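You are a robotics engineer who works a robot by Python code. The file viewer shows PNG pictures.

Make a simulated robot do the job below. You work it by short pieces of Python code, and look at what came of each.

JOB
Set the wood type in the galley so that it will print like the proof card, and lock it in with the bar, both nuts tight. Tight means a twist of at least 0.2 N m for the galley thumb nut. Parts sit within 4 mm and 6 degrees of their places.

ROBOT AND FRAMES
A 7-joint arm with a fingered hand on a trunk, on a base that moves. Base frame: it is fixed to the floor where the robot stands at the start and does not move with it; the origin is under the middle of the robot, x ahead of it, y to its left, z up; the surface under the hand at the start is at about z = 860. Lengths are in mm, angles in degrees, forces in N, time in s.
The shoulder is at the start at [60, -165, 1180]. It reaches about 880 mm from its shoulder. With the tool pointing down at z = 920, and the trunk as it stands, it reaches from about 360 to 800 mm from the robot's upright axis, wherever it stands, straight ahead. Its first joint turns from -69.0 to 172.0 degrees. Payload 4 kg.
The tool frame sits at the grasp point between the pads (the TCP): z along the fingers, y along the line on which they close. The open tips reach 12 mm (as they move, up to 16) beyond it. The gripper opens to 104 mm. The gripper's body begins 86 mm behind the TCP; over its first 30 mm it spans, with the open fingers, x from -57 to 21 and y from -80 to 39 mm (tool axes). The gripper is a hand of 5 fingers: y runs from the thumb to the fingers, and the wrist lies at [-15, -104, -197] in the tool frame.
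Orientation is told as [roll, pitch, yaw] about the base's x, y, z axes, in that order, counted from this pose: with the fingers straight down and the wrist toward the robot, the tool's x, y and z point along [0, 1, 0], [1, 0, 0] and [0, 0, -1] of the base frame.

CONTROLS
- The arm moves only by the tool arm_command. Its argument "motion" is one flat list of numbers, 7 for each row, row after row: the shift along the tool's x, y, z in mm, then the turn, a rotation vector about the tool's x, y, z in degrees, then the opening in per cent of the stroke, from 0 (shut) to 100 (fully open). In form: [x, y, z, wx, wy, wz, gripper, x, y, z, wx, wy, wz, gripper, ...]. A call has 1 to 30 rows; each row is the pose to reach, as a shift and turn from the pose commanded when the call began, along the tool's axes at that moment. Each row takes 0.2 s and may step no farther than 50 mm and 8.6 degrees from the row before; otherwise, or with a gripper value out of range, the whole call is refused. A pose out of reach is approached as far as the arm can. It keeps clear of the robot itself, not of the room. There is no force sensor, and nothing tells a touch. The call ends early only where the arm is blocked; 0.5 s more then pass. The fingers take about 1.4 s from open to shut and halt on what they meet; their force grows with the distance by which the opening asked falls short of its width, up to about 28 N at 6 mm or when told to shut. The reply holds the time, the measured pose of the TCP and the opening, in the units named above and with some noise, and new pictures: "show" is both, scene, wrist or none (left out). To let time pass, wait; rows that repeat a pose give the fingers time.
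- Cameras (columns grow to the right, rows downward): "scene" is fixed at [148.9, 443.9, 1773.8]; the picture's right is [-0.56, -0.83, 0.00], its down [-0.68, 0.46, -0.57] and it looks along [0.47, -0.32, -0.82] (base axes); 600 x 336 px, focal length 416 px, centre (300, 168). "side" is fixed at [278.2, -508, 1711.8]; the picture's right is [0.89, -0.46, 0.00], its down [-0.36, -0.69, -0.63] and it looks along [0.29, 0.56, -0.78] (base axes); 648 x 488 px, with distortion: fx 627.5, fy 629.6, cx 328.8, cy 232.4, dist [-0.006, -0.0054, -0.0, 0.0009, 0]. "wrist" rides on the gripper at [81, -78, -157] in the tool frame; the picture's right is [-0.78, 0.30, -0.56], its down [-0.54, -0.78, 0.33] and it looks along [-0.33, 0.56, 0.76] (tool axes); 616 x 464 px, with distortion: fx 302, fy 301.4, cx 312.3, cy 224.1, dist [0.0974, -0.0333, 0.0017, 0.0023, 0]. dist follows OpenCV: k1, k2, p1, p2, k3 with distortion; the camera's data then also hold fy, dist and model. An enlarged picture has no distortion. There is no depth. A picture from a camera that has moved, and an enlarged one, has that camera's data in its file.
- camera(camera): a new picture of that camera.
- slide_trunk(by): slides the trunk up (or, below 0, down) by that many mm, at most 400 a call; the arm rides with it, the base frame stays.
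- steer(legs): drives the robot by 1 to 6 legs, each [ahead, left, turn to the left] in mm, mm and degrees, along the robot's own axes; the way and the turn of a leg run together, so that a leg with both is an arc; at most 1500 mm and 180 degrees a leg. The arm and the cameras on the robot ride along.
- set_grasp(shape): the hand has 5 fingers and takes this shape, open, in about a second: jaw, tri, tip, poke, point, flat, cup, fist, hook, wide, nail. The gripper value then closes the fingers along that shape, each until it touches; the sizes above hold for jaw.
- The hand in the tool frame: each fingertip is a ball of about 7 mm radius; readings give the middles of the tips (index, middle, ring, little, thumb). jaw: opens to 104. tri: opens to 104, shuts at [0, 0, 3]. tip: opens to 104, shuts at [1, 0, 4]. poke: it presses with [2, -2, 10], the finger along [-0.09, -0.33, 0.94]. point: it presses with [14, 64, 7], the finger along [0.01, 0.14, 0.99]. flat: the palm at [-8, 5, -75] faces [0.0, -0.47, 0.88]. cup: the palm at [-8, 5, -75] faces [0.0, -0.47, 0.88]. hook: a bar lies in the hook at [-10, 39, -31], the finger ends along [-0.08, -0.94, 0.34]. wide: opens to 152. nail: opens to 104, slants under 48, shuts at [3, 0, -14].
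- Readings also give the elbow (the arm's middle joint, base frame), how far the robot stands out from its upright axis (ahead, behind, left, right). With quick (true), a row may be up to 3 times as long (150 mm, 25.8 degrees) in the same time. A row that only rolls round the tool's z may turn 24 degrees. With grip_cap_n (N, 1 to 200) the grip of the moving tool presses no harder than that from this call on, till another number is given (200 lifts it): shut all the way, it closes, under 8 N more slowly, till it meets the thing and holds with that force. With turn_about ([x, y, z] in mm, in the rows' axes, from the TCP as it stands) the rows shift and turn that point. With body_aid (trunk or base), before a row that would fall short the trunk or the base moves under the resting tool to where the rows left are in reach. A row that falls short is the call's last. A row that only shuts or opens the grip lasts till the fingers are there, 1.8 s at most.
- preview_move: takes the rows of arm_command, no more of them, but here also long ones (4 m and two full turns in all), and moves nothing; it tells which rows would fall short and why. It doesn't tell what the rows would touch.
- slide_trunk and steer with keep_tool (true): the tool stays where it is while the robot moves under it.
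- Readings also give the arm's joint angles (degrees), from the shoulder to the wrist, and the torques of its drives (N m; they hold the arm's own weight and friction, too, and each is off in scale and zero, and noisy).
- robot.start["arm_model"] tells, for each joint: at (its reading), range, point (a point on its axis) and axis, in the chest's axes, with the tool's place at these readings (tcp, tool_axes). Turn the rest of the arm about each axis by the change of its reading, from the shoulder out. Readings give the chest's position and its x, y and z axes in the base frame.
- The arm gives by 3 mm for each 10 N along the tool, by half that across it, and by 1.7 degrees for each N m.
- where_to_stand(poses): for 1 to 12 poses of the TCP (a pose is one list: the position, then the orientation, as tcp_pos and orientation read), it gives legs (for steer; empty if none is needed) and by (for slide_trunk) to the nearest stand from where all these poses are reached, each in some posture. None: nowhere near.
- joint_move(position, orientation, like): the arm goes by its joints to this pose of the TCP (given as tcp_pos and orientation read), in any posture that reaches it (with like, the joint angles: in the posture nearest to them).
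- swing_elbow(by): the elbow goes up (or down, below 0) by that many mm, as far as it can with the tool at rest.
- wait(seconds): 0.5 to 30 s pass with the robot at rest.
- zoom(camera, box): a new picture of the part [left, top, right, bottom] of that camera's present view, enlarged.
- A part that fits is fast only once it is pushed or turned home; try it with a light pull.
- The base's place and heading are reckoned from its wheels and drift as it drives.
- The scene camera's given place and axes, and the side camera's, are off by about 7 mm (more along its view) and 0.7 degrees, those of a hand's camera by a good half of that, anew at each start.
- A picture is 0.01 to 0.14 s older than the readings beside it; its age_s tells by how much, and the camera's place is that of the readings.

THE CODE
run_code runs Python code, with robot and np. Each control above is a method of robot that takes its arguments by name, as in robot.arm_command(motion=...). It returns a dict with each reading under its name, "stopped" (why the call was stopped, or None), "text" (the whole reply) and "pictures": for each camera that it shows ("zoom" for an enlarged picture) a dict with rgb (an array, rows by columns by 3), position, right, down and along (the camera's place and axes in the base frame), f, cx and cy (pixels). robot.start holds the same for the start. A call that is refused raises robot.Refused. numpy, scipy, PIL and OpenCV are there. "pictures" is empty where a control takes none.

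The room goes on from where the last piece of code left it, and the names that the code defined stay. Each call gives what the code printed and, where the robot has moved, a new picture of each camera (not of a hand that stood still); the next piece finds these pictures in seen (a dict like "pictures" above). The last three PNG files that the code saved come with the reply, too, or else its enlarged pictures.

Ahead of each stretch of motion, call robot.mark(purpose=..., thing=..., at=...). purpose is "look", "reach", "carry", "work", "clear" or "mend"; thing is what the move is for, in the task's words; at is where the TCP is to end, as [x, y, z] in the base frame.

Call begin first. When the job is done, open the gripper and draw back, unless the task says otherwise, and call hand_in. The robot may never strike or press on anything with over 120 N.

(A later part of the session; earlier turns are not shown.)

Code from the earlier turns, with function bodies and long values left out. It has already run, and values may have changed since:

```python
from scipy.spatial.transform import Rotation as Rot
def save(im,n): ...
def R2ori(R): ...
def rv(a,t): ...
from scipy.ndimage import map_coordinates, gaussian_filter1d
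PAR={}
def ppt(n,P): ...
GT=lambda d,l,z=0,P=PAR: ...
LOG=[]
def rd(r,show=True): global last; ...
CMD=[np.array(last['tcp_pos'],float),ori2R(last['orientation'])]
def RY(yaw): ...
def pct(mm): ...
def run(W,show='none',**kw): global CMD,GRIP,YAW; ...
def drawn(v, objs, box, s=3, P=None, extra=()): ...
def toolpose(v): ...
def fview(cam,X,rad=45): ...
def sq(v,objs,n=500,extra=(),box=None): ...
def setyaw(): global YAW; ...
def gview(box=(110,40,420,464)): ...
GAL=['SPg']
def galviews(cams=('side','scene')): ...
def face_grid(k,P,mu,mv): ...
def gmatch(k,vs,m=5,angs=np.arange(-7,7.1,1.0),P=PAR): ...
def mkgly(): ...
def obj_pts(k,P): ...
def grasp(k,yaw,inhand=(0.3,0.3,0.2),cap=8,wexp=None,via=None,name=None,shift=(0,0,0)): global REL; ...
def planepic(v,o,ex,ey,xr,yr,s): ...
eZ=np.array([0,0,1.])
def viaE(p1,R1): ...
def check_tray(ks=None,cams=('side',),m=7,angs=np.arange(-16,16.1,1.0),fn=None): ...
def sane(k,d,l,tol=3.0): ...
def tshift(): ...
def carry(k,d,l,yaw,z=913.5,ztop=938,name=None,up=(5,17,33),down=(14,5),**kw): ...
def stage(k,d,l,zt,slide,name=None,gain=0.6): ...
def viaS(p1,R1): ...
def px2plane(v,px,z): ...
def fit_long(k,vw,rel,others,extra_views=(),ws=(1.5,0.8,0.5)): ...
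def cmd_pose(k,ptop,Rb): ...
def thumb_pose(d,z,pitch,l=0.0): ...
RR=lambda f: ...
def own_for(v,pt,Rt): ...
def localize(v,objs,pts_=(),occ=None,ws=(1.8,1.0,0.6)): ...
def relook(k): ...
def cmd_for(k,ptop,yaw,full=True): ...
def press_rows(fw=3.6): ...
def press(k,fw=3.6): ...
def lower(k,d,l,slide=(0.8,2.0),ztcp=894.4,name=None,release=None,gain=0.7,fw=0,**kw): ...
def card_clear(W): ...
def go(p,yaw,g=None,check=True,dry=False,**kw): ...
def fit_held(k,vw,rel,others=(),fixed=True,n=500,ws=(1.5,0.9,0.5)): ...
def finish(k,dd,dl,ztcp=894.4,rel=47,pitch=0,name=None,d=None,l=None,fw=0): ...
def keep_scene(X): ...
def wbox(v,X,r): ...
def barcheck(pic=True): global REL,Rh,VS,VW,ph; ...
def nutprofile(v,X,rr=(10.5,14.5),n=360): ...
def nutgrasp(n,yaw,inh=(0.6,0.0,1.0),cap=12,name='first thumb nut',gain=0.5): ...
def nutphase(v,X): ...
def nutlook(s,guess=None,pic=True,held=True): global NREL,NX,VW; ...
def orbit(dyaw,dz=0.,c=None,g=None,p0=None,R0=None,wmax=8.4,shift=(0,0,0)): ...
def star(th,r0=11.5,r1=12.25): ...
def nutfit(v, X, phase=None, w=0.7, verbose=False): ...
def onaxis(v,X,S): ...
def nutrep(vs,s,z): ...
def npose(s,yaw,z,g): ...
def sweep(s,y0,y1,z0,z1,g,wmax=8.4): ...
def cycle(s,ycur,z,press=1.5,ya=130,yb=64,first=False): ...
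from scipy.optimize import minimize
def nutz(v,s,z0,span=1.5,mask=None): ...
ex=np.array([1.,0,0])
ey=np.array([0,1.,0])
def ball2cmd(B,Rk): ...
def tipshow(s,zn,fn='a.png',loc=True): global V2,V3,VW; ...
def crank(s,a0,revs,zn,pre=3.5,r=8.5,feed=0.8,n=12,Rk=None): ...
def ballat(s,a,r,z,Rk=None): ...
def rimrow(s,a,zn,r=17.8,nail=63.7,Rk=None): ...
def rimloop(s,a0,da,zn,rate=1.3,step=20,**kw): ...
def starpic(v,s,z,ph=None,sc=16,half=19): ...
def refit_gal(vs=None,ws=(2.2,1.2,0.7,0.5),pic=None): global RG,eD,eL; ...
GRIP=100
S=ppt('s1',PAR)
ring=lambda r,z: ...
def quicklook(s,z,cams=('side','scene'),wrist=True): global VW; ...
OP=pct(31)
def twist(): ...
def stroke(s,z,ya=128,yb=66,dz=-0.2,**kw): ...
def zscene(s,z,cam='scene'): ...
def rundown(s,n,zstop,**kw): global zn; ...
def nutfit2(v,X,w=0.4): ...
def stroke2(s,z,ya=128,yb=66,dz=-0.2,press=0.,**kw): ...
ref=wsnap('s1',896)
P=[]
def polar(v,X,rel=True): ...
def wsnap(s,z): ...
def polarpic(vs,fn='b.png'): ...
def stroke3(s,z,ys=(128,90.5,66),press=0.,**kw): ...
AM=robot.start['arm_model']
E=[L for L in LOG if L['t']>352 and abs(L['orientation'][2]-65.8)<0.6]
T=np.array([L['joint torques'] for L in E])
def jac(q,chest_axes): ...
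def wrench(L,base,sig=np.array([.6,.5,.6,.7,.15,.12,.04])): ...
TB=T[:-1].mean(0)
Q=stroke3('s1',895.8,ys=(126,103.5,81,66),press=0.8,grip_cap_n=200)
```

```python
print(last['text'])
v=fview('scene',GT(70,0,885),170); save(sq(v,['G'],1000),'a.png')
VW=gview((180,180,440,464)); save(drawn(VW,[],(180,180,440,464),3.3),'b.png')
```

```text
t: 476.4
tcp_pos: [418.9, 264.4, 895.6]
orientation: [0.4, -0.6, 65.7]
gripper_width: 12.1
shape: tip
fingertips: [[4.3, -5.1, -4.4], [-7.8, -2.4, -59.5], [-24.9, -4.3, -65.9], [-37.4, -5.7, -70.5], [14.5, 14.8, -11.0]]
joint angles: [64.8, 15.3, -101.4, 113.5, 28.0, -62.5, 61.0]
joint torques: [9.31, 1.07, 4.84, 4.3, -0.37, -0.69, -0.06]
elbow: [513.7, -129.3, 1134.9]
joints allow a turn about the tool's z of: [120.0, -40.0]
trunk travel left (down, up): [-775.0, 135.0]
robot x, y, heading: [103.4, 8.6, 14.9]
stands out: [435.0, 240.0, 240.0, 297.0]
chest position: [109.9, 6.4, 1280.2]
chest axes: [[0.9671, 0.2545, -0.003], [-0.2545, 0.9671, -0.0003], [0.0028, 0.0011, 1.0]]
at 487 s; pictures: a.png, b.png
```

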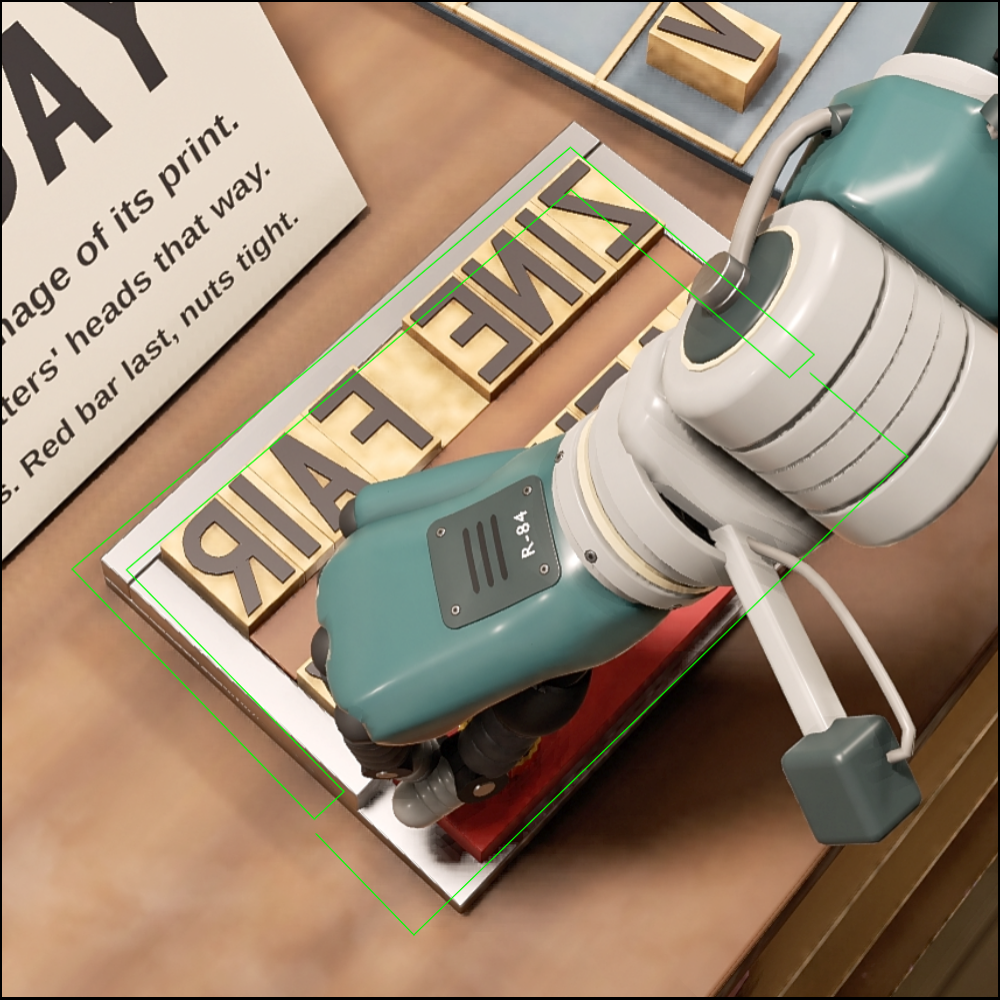

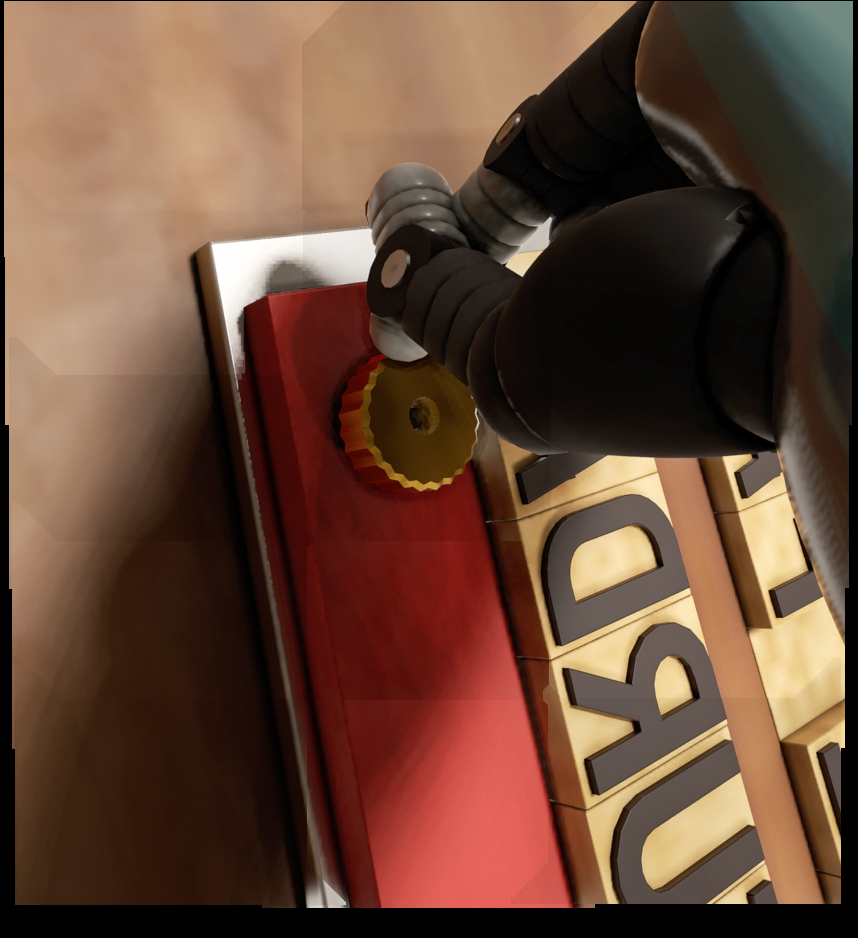

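```python
p0=CMD[0].copy(); R0=CMD[1].copy(); ty=R0[:,1]
robot.mark(purpose='mend',thing='first thumb nut',at=[float(a) for a in p0+[0,0,30]])
r=run([(p0+4*ty+[0,0,4],R0,0),(p0+7*ty+[0,0,12],R0,3),(p0+7*ty+[0,0,21],R0,15),(p0+5*ty+[0,0,27],R0,30),(p0+3*ty+[0,0,29],R0,38),(p0+3*ty+[0,0,29],R0,38)],grip_cap_n=15)
print(r['fingertips'])
vs=galviews()
GOLD=dict(PAR)
save(np.hstack([sq(fview(c,GT(70,0,885),170),['G'],800) for c in('scene','side')]),'a.png')
```

```text
t 488.6 tcp [418.0, 261.0, 925.0] [0.1, -0.2, 65.9] err [-4.11 -2.61  3.02] [0.22 0.01 0.2 ] w 38.1 tips [-0.5, 27.2, 4.0] [-0.3, -26.8, 3.3] q [  68   15 -100  116   32  -65   61] cz 1280.0
[[-0.5, 27.2, 4.0], [-9.0, -4.0, -48.1], [-25.5, -6.8, -55.8], [-36.4, -7.8, -61.7], [-0.3, -26.8, 3.3]]
at 489 s; pictures: scene, wrist, side, a.png
```

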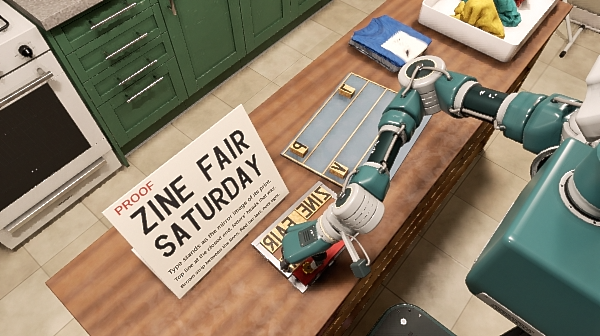

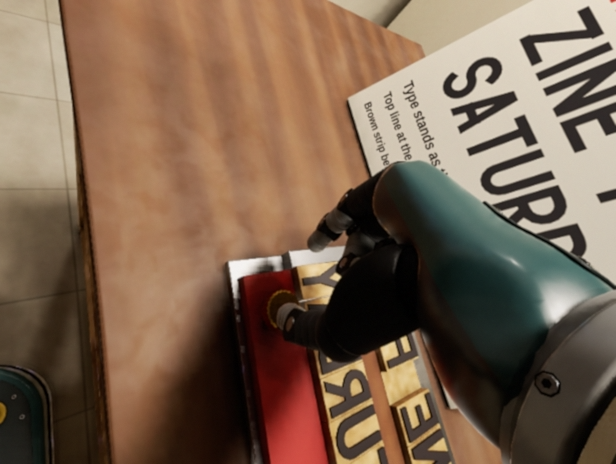

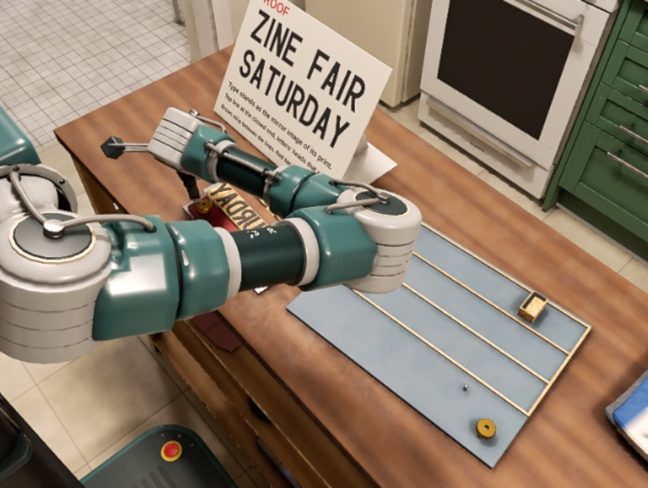

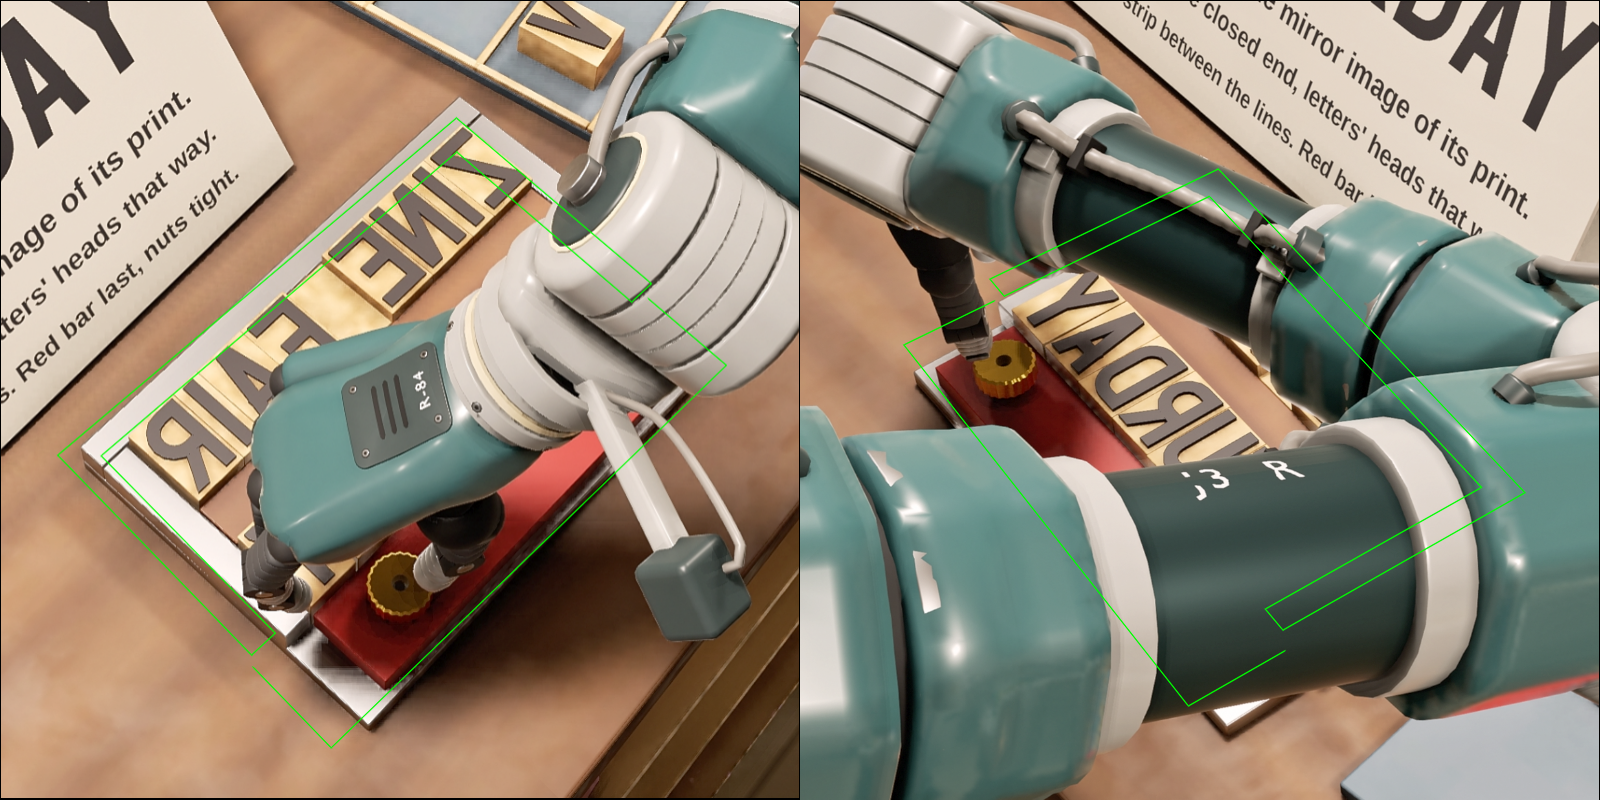

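```python
def move_gal(new):
    old=(PAR['gx'],PAR['gy'],PAR['gyaw']); PAR['gx'],PAR['gy'],PAR['gyaw']=map(float,new)
    da=PAR['gyaw']-old[2]; c,sn=np.cos(np.radians(da)),np.sin(np.radians(da))
    for k in GAL:
        x,y=PAR[k+'.x']-old[0],PAR[k+'.y']-old[1]
        PAR[k+'.x'],PAR[k+'.y'],PAR[k+'.a']=PAR['gx']+c*x-sn*y,PAR['gy']+sn*x+c*y,PAR[k+'.a']+da
v=fview('scene',GT(70,0,885),170); b=v.box; f=lambda x,y:px2plane(v,(b[0]+x/800*(b[2]-b[0]),b[1]+y/800*(b[3]-b[1])),881.1)
A0,B0,A1,B1=f(58,456),f(457,118),f(82,444),f(460,98)
da=np.arctan2(*(A1-B1)[1::-1])-np.arctan2(*(A0-B0)[1::-1]); Rz=rv(eZ,da); c0=(A0+B0)/2; c1=(A1+B1)/2
g=c1+Rz@(np.array([PAR['gx'],PAR['gy'],881.1])-c0); move_gal((g[0],g[1],PAR['gyaw']+np.degrees(da))); print(g,PAR['gyaw'])
vs=refit_gal(ws=(3,2,1.2,0.7,0.5),pic='a.png'); S=ppt('s1',PAR)
V2=fview('scene',np.r_[S[:2],895],20); V3=fview('side',np.r_[S[:2],895],20); nutrep([V2,V3],'s1',895.5)
# gravity model
def chain(L):
    q=L['joint angles']; pts=np.array(AM['point'],float); ax=np.array(AM['axis'],float); Rs=[]; Rc=np.eye(3)
    for i in range(7):
        Ri=rv(ax[i]/np.linalg.norm(ax[i]),np.radians(q[i]-AM['at'][i])); o=pts[i].copy()
        pts[i+1:]=(pts[i+1:]-o)@Ri.T+o; ax[i+1:]=ax[i+1:]@Ri.T; Rc=Ri@Rc; Rs.append(Rc)
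    return ax,Rs
def feats(L,j):
    ax,Rs=chain(L); u=np.cross(eZ,ax[j]); return np.r_[np.concatenate([Rs[k].T@u for k in range(j,7)]),1]
LL=[L for L in LOG if 'joint torques' in L]; GM=[]
for j in range(7):
    A=np.array([feats(L,j) for L in LL]); y=np.array([L['joint torques'][j] for L in LL]); w=np.ones(len(y))
    for it in range(10):
        x=np.linalg.solve((A*w[:,None]).T@A+2e-3*np.eye(A.shape[1]),(A*w[:,None]).T@y); e=y-A@x; s=1.5*np.median(np.abs(e)); w=1/(1+(e/(2*s))**2)
    GM.append(x); print(j,len(y),round(s,3))
def tau0(L): return np.array([feats(L,j)@GM[j] for j in range(7)])
for L in LL[-26:]:
    w,sd=wrench(L,tau0(L)); print(L['t'],L['orientation'][2],w[:3].round(1),w[5].round(2),sd[5].round(2))
```

```text
[559.41 198.59 881.1 ] 11.745806077218717
galley 559.03 198.85 12.05 n 122 in 69 sd [0.03 0.04 0.02] s1 [418.48 245.57 891.58] s2 [449.82  98.8  891.58]
scene bore (array([895.85,   0.01]), np.float64(3.36), np.float64(0.1)) star None
side bore (array([895.83,  -0.18]), np.float64(3.31), np.float64(0.03)) star (array([895.75,  -0.11]), 'phase', np.float64(10.1), np.float64(0.55), 215)
0 141 0.3
1 141 0.395
2 141 0.255
3 141 0.444
4 141 0.11
5 141 0.081
6 141 0.031
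376.3 65.9 [0.8 1.4 1.6] 0.02 0.07
382.1 65.8 [-1.3 -0.9  1. ] -0.02 0.07
388.0 65.8 [-1.2 -1.2  0.7] -0.0 0.07
394.0 65.6 [ 0.1  1.5 -0.9] 0.0 0.07
400.0 65.8 [-1.4 -1.4  1.8] 0.0 0.07
405.7 65.8 [ 0.  -0.2  0.6] 0.05 0.07
411.6 65.7 [-0.7 -0.6 -0.3] 0.01 0.07
417.4 65.8 [ 0.2 -1.   0.6] -0.02 0.07
423.2 65.9 [-1.3 -0.4  1.2] -0.05 0.07
429.1 65.8 [-0.3  0.4  2.7] -0.08 0.07
434.9 65.9 [-0.4 -1.2  0.2] 0.01 0.07
440.9 65.8 [ 0.  -0.3  0.8] -0.01 0.07
445.4 127.9 [-0.3  0.   0.7] 0.05 0.08
447.4 65.8 [-0.6 -1.2  3. ] -0.06 0.07
451.8 127.8 [-0.5 -2.   1.7] 0.05 0.08
453.9 65.8 [-2.7  0.1  1.4] 0.09 0.07
459.0 127.8 [ 1.  -0.4  0.5] 0.0 0.08
461.0 65.9 [2.7 2.  2.6] -0.08 0.07
465.4 127.9 [-0.5 -0.9  1.1] 0.04 0.08
467.4 90.9 [-0.9  1.1  1.4] -0.09 0.08
468.5 65.9 [-6.5  0.3  5.6] -0.17 0.07
473.2 125.7 [ 0.1 -1.5  0.2] 0.09 0.08
474.3 103.7 [ 3.  -0.  -0.9] -0.02 0.09
475.5 81.6 [ 5.2  1.  -2.4] -0.23 0.08
476.4 65.7 [ 1.9 -5.   0.3] 0.03 0.07
488.6 65.9 [ 0.5  0.3 -0.5] -0.0 0.07
at 489 s; pictures: a.png
```

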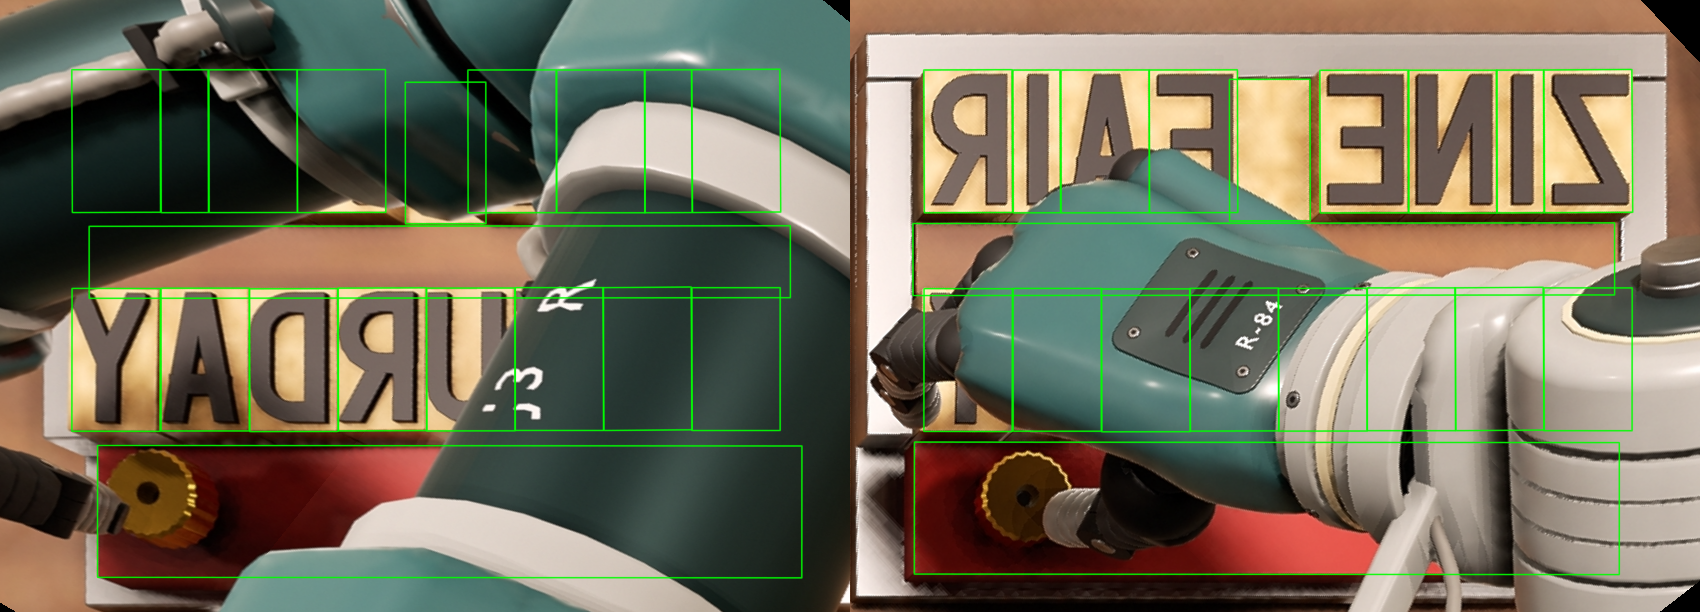

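```python
def nutfind(v,X,span=5.):
    # coarse-to-fine search of bore ring + star outline in the plane z=X[2]
    s=0.08; g=np.arange(-19,19,s); I=np.log(np.nan_to_num(v.sample(X+g[None,:,None]*ex+g[:,None,None]*ey))+12)
    gx=gaussian_filter1d(gaussian_filter1d(I,1.6,axis=1,order=1),1.6,axis=0); gy=gaussian_filter1d(gaussian_filter1d(I,1.6,axis=0,order=1),1.6,axis=1)
    G=np.sqrt((gx**2+gy**2).sum(2)); G=G/(G+0.025); p,R=toolpose(v) if v.cam=='wrist' else (None,None)
    th=np.radians(np.arange(0,360,1.5)); U=np.stack([np.cos(th),np.sin(th)],1)
    ok=np.abs(np.c_[U,0*th]@R[:,0])>0.6 if R is not None else th>=0
    def val(P): return map_coordinates(G,[(P[...,1]+19)/s,(P[...,0]+19)/s],order=1,mode='nearest')
    def sc(c,ph):
        rr=star(th[ok]-np.radians(ph)); c=np.atleast_2d(c)[:,None,:]
        return 0.6*val(c+3.38*U[::4]).mean(1)+val(c+rr[:,None]*U[ok]).mean(1)-0.6*val(c+(rr-0.7)[:,None]*U[ok]).mean(1)-0.3*val(c+4.2*U[::4]).mean(1)
    a=np.arange(-span,span+.01,0.2); C=np.stack(np.meshgrid(a,a),-1).reshape(-1,2); best=(-9,)
    for ph in np.arange(0,15,1.5):
        q=sc(C,ph); i=q.argmax()
        if q[i]>best[0]: best=(q[i],C[i,0],C[i,1],ph)
    z0=np.array(best[1:]); q=minimize(lambda z:-sc(z[:2],z[2])[0],z0,method='Nelder-Mead',options=dict(xatol=0.005,fatol=1e-6,initial_simplex=z0+np.vstack([np.zeros(3),np.diag([.1,.1,.6])])))
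    return X+[q.x[0],q.x[1],0],q.x[2]%15,-q.fun
def wfit(v):
    p,R=toolpose(v); v.X,ph,q=nutfind(v,p+R@[0.5,-0.3,0.0]); v.ph=(ph,q); v.yaw=R2ori(R)[2]
    print('   yaw',round(v.yaw,1),'nut in tool',R.T@(v.X-p),'phase',round(ph,1),'q',round(q,2),'rel',round((ph-v.yaw)%15,1))
allv=[ref]+[x for p_ in P for x in p_]+Q[:3]
for v in allv: wfit(v)
polarpic(allv)
for v in (V2,V3): print(nutfind(v,np.r_[S[:2],895.8],1.5))
```

```text
yaw 65.9 nut in tool [ 0.61 -0.09  0.  ] phase 6.8 q 1.15 rel 0.9
   yaw 127.9 nut in tool [ 0.03 -1.49 -0.  ] phase 9.5 q 1.1 rel 1.6
   yaw 65.9 nut in tool [ 1.06 -0.44  0.  ] phase 8.3 q 1.14 rel 2.3
   yaw 127.9 nut in tool [ 0.5 -0.   0. ] phase 7.0 q 1.1 rel 14.1
   yaw 65.8 nut in tool [ 1.43 -0.16  0.01] phase 9.6 q 1.16 rel 3.8
   yaw 127.9 nut in tool [0.42 0.82 0.  ] phase 5.4 q 1.03 rel 12.5
   yaw 65.9 nut in tool [ 0.7  -0.39  0.  ] phase 7.8 q 1.14 rel 1.9
   yaw 125.8 nut in tool [0.42 0.17 0.  ] phase 14.7 q 1.08 rel 8.8
   yaw 103.7 nut in tool [-2.49  0.78 -0.  ] phase 14.5 q 1.1 rel 0.7
   yaw 81.7 nut in tool [-2.41  0.2  -0.01] phase 1.1 q 1.1 rel 9.4
(array([418.56, 245.72, 895.8 ]), np.float64(11.139576136929552), np.float64(0.8426039302049976))
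(array([418.63, 245.42, 895.8 ]), np.float64(11.047333669727378), np.float64(0.8339970822290963))
at 489 s; pictures: b.png
```

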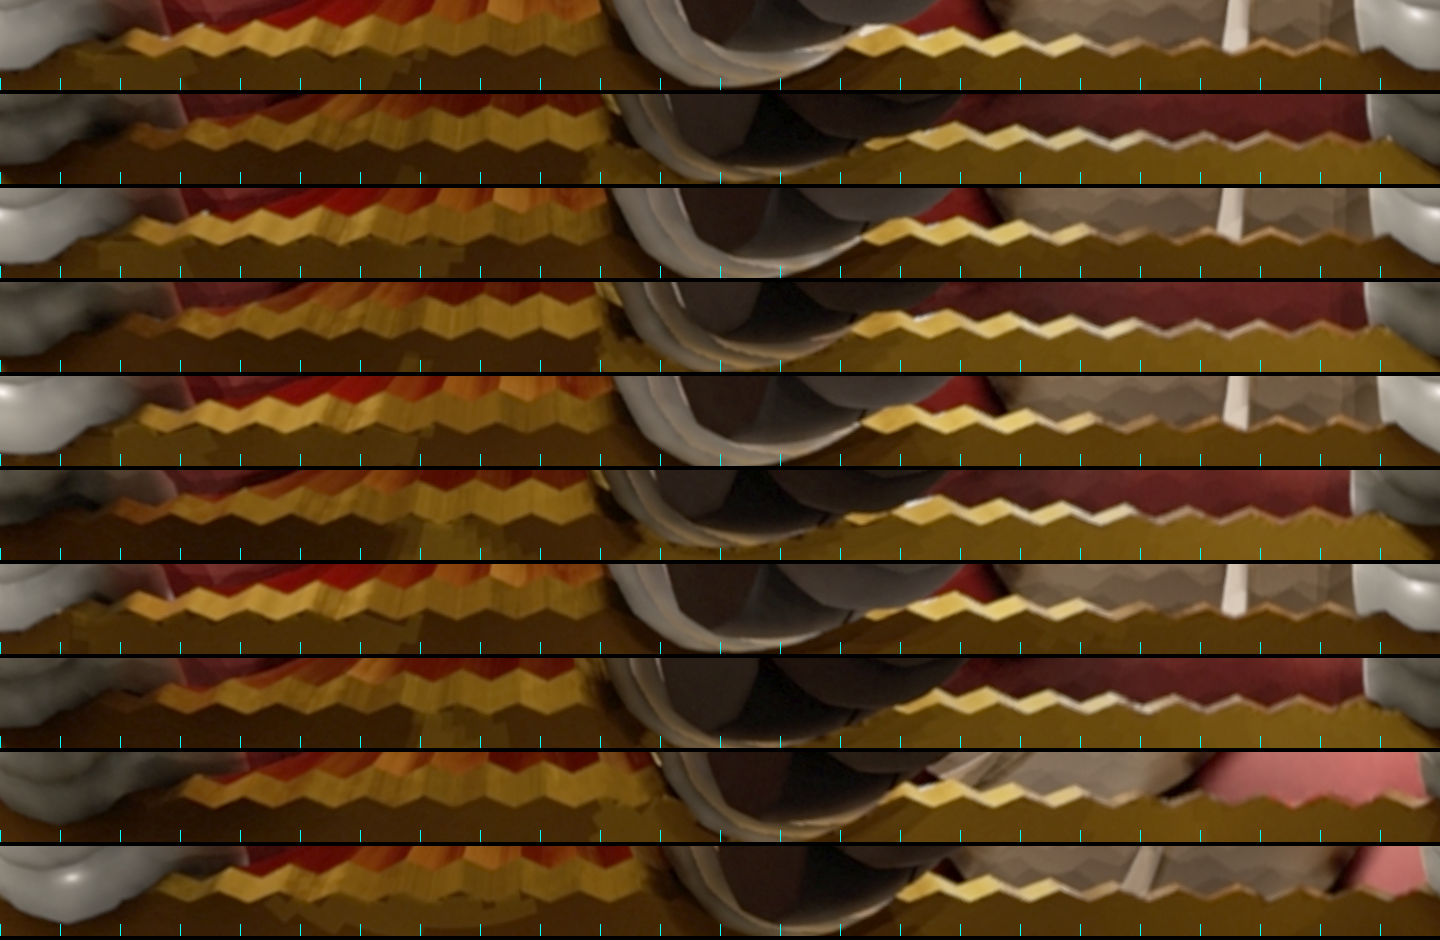

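```python
for L in LL:
    if 325<L['t']<337 or 317<L['t']<318: print(L['t'],wrench(L,tau0(L))[0].round(2))
def full(s):
    v=gview((0,170,440,464)); localize(v,GAL+['G'],[],occ=GAL+['G']); v.p,v.R=toolpose(v); wfit(v)
    v.w=wrench(LOG[-1],tau0(LOG[-1]))[0]
    print('   vs cmd',v.p-CMD[0],np.degrees(Rot.from_matrix(v.R@CMD[1].T).as_rotvec()),'wrench',v.w.round(2),'twist',twist()); v.im=sq(v,[],420,box=(268,238,346,316)); return v
robot.mark(purpose='reach',thing='first thumb nut',at=[float(S[0]),float(S[1]),894.3])
p1,R1,_=npose('s1',118,910,OP); p0=CMD[0].copy(); W=[]
for f in np.arange(1,8)/7:
    W.append((p0+(p1-p0)*[min(1,f*1.3),min(1,f*1.3),f],RY(65.7+(117.7-65.7)*f),GRIP+(pct(33)-GRIP)*f))
W+=[npose('s1',118,z,pct(33)) for z in (903,897.5,894.8,894.3)]
r=run(W); YAW=117.7; setyaw(); F0=full('s1')
```

```text
317.6 [ 1.66 -0.75  4.79 -0.01 -0.   -0.03]
328.5 [-3.38  0.74 -7.35 -0.03 -0.01 -0.08]
333.8 [ 1.98 -0.3  -0.25  0.   -0.01 -0.11]
336.4 [-0.86 -0.11  0.23 -0.02 -0.01  0.  ]
t 491.3 tcp [417.0, 246.5, 895.0] [0.2, -0.1, 117.9] err [-4.49  1.42  2.86] [-0.    0.22  0.2 ] w 32.3 tips [0.5, 24.4, 4.1] [-0.2, -24.2, 4.2] q [  83   15 -115  103   89  -30  -20] cz 1279.9
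loc n 200 in 158 med 0.064 own [ 1.63  1.7  -0.91 -0.19  0.06 -0.13] sd [0.05 0.06 0.13 0.06 0.05 0.03]
   yaw 117.7 nut in tool [-0.27  0.47 -0.  ] phase 10.1 q 1.03 rel 12.4
   vs cmd [-2.79  1.11  2.08] [-0.05  0.31  0.04] wrench [ 0.2   1.81 -2.57 -0.    0.01 -0.04] twist 0.8
at 491 s; pictures: scene, wrist, side, 2911_zoom.png, 2912_zoom.png, 2913_zoom.png
```

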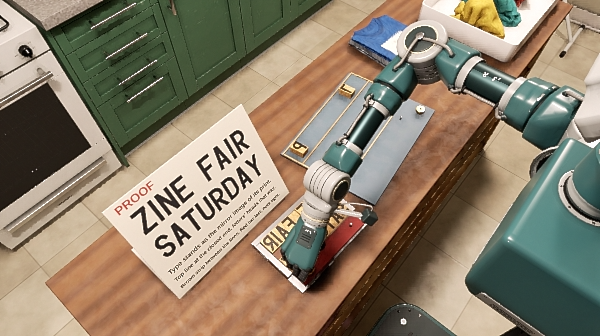

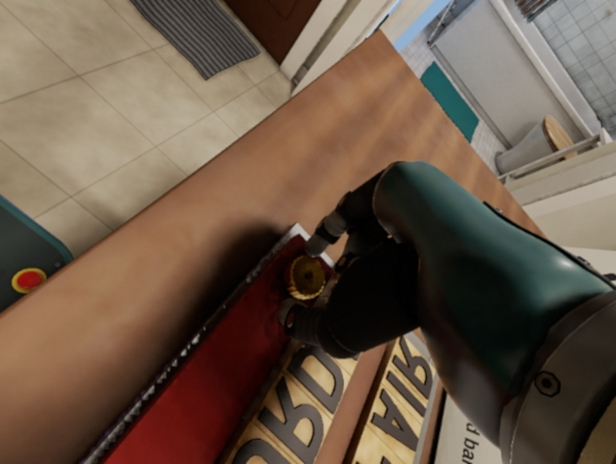

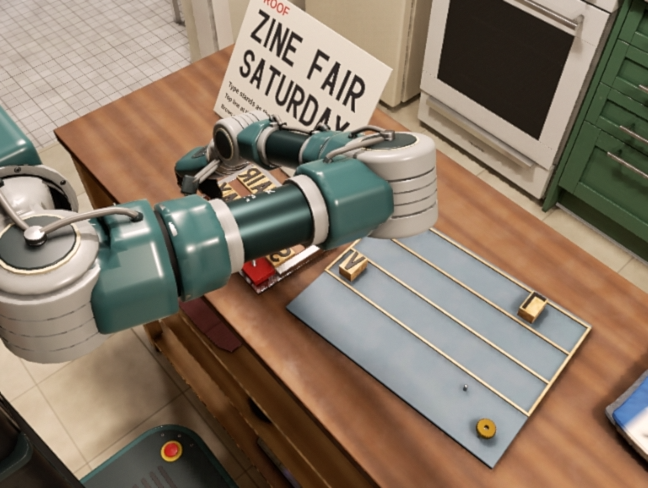

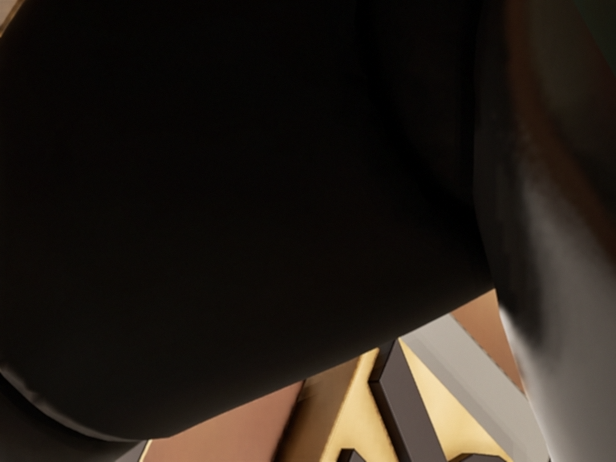

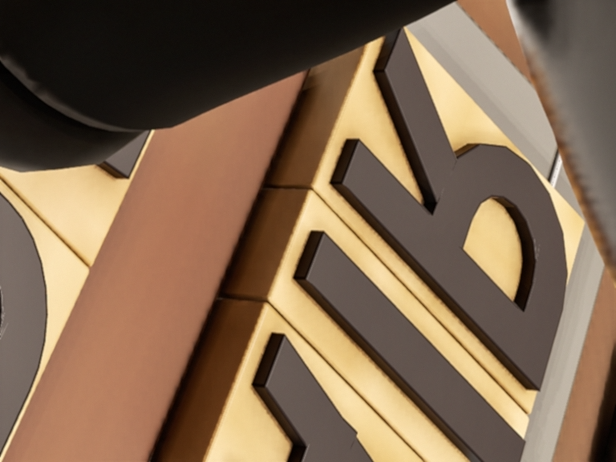

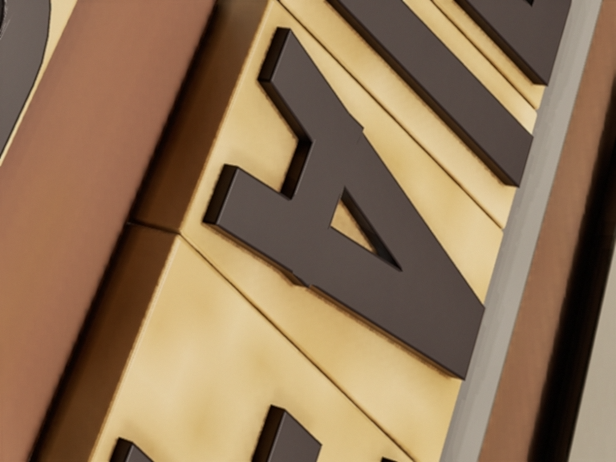

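```python
robot.mark(purpose='work',thing='first thumb nut',at=[float(S[0]),float(S[1]),894.3])
def tw(s,y0,y1,z,x0=0.,x1=0.):
    W=sweep(s,y0,y1,z,z,0); n=len(W); return [(p+R[:,0]*(x0+(x1-x0)*(i+1)/n),R,g) for i,(p,R,g) in enumerate(W)]
W=[npose('s1',118,894.2,0)]+tw('s1',118,107,894.1,0,0.8); r=run(W+[W[-1]],grip_cap_n=26); setyaw(); F1=full('s1')
W=tw('s1',107,96,894.1,0.8,1.6); r=run(W+[W[-1]]); setyaw(); F2=full('s1')
save(np.hstack([v.im for v in (F0,F1,F2)]),'a.png')
```

```text
t 493.2 tcp [415.0, 244.7, 893.7] [0.2, 0.0, 107.3] err [-5.81 -0.18  1.73] [-0.06  0.19  0.6 ] w 16.1 tips [-0.6, 14.9, 5.2] [-2.4, -18.7, 3.0] q [  82   16 -116  106   70  -29    6] cz 1278.8
loc n 182 in 159 med 0.055 own [ 1.17  0.88 -0.42 -0.11  0.05 -0.15] sd [0.06 0.05 0.12 0.07 0.05 0.03]
   yaw 107.2 nut in tool [-3.96 -0.08 -0.03] phase 10.0 q 0.98 rel 7.9
   vs cmd [-5.57  1.07  1.42] [-0.24  0.36  0.46] wrench [ 4.33  3.42 -3.18 -0.02  0.03 -0.11] twist 3.1
t 494.3 tcp [414.5, 246.2, 893.5] [0.3, 0.0, 96.4] err [-5.54  1.24  1.5 ] [-0.03  0.3   0.7 ] w 14.6 tips [2.1, 13.6, 3.8] [-4.4, -17.2, 1.9] q [  77   18 -111  110   53  -37   26] cz 1278.8
loc n 170 in 144 med 0.053 own [ 0.7   0.32 -1.6  -0.11 -0.05 -0.15] sd [0.07 0.05 0.12 0.08 0.06 0.03]
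   yaw 96.4 nut in tool [-5.01  0.19 -0.04] phase 10.0 q 0.96 rel 3.6
   vs cmd [-5.73  1.25  1.39] [0.05 0.4  0.69] wrench [ 5.6   2.92 -1.53 -0.02  0.04 -0.1 ] twist 12.1
at 494 s; pictures: scene, wrist, side, a.png
```

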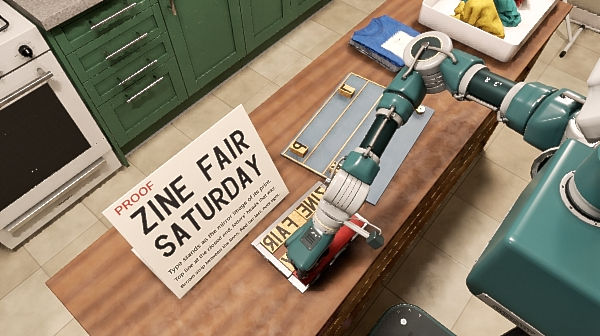

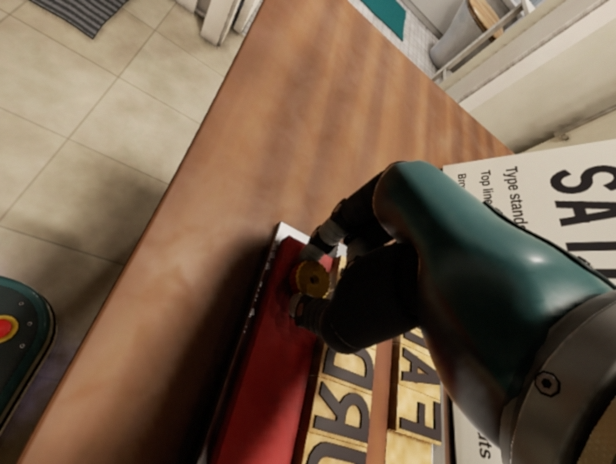

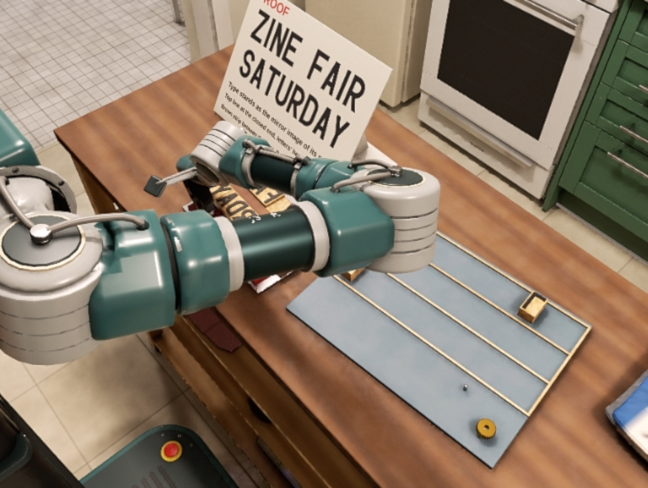

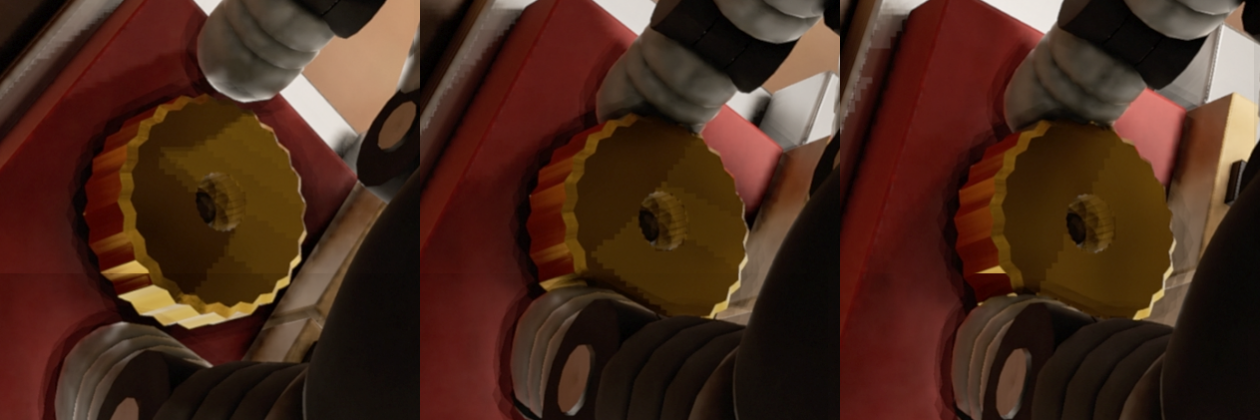

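```python
old=(PAR['gx'],PAR['gy'],PAR['gyaw']); vs=refit_gal(ws=(2.2,1.2,0.7,0.5)); S=ppt('s1',PAR)
F2b=full('s1'); L_load=LOG[-1]
robot.mark(purpose='clear',thing='first thumb nut',at=[float(S[0]),float(S[1]),894.3])
r=run([(CMD[0],CMD[1],pct(34))],grip_cap_n=15); F3=full('s1')
print('d torque',np.array(L_load['joint torques'])-r['joint torques'],wrench(L_load,np.array(r['joint torques'])))
print('d q',np.array(L_load['joint angles'])-r['joint angles'])
print('d pose',F2b.p-F3.p,np.degrees(Rot.from_matrix(F2b.R@F3.R.T).as_rotvec()))
save(np.hstack([v.im for v in (F2b,F3)]),'a.png')
```

```text
galley 559.03 198.82 12.07 n 124 in 59 sd [0.03 0.05 0.02] s1 [418.47 245.49 891.58] s2 [449.85  98.74 891.58]
loc n 170 in 145 med 0.052 own [ 0.69  0.25 -1.6  -0.11 -0.05 -0.13] sd [0.07 0.05 0.12 0.08 0.06 0.03]
   yaw 96.4 nut in tool [-5.02  0.22 -0.04] phase 9.8 q 0.96 rel 3.4
   vs cmd [-5.74  1.17  1.39] [0.05 0.4  0.7 ] wrench [ 5.6   2.92 -1.53 -0.02  0.04 -0.1 ] twist 12.1
t 495.8 tcp [416.3, 244.5, 894.0] [0.1, -0.1, 96.1] err [-3.74 -0.46  2.  ] [0.09 0.11 0.4 ] w 35.1 tips [-0.8, 23.5, 3.6] [-0.5, -24.4, 3.2] q [  77   18 -111  110   52  -37   26] cz 1278.8
loc n 180 in 148 med 0.073 own [ 1.73 -1.23  0.36 -0.22 -0.05 -0.13] sd [0.07 0.05 0.11 0.07 0.05 0.03]
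   yaw 96.1 nut in tool [-1.65  0.32 -0.01] phase 10.2 q 1.05 rel 4.2
   vs cmd [-2.71  1.09  2.12] [-0.04  0.13  0.36] wrench [ 0.14  0.45 -0.26 -0.01  0.   -0.02] twist -0.4
d torque [ 2.17  1.59  0.88 -3.99 -0.65 -0.33 -0.11] (array([ 5.44,  2.45, -1.23, -0.01,  0.04, -0.08]), array([0.69, 1.36, 1.67, 0.1 , 0.1 , 0.08]))
d q [ 0.1 -0.2 -0.3 -0.2  0.6  0.5 -0.4]
d pose [-3.03  0.08 -0.73] [0.09 0.27 0.35]
at 496 s; pictures: scene, wrist, side, a.png
```

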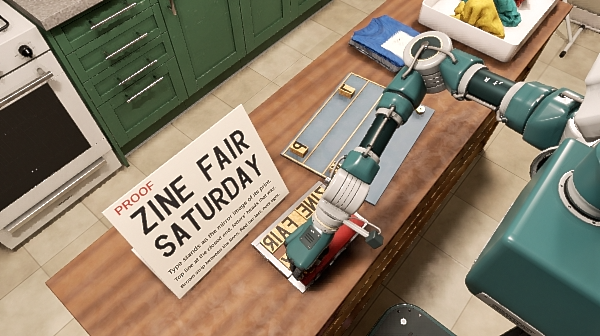

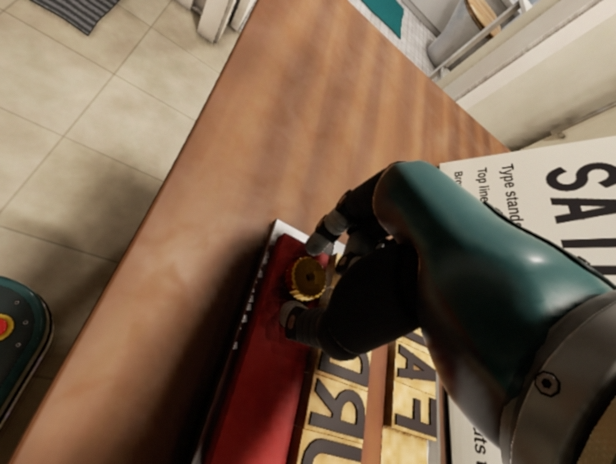

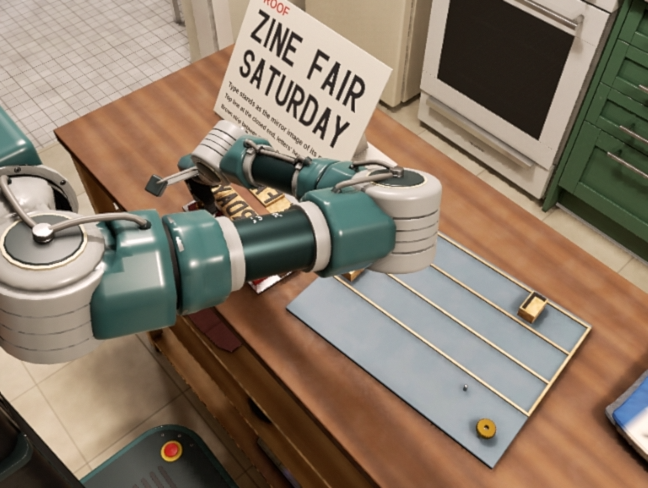

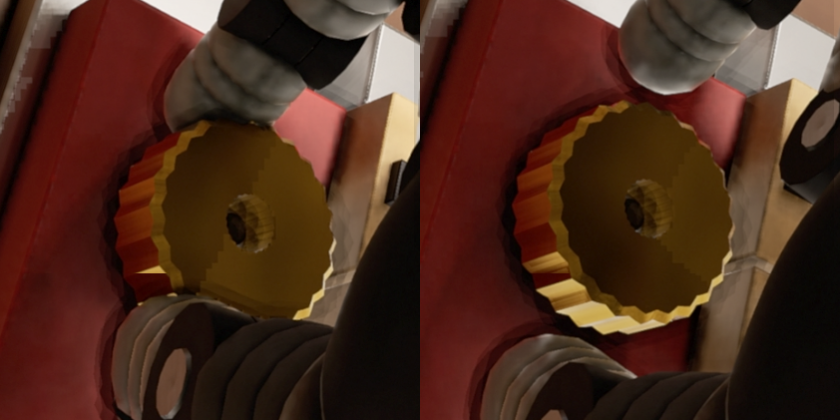

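```python
robot.mark(purpose='reach',thing='first thumb nut',at=[float(S[0]),float(S[1]),913.])
W=[npose('s1',y,z,g) for y,z,g in ((99,898,pct(34)),(106,905,pct(36)),(114,911,pct(45)),(122,913,pct(60)),(126,913,pct(75)))]
r=run(W); setyaw()
r=rd(robot.set_grasp(shape='tri')); GRIP=100; print(r['fingertips'])
r=run([npose('s1',126,912,pct(65)),npose('s1',126,911,pct(42)),npose('s1',126,910,pct(34)),npose('s1',126,909.5,pct(34)),npose('s1',126,909,pct(34))]); print(r['fingertips'])
VW=gview((200,200,420,400)); p,R=toolpose(VW); tp=p+VW.tips@R.T
save(sq(VW,[],800,box=(240,200,380,340),extra=[(t,7) for t in tp[[0,1,4]]]),'a.png')
```

```text
t 497.3 tcp [419.1, 245.9, 914.7] [0.0, -0.4, 125.9] err [-2.31  0.93  3.88] [0.32 0.23 0.2 ] w 75.0 tips [0.6, 44.0, 3.6] [-0.5, -45.4, 2.5] q [  84   14 -113  101  102  -34  -37] cz 1280.7
t 498.2 stop None tcp [418.9, 245.8, 914.6] [0.1, -0.4, 125.9] w 97.3 q [84.4, 14.4, -113.3, 100.9, 102.3, -33.8, -36.9]
[[8.0, 56.2, 3.2], [-8.5, 55.9, 4.5], [-25.5, -6.5, -55.3], [-36.4, -8.8, -62.2], [-0.5, -59.0, 2.3]]
t 500.9 tcp [417.9, 243.0, 908.1] [0.1, -0.4, 125.8] err [-3.51 -1.97  1.28] [0.27 0.31 0.1 ] w 34.7 tips [9.4, 24.5, 4.0] [-0.2, -24.9, 3.1] q [  84   14 -114  101  102  -34  -37] cz 1280.6
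[[9.4, 24.5, 4.0], [-8.7, 24.0, 4.0], [-25.5, -6.5, -55.3], [-36.7, -9.5, -61.5], [-0.2, -24.9, 3.1]]
at 501 s; pictures: scene, wrist, side, a.png
```

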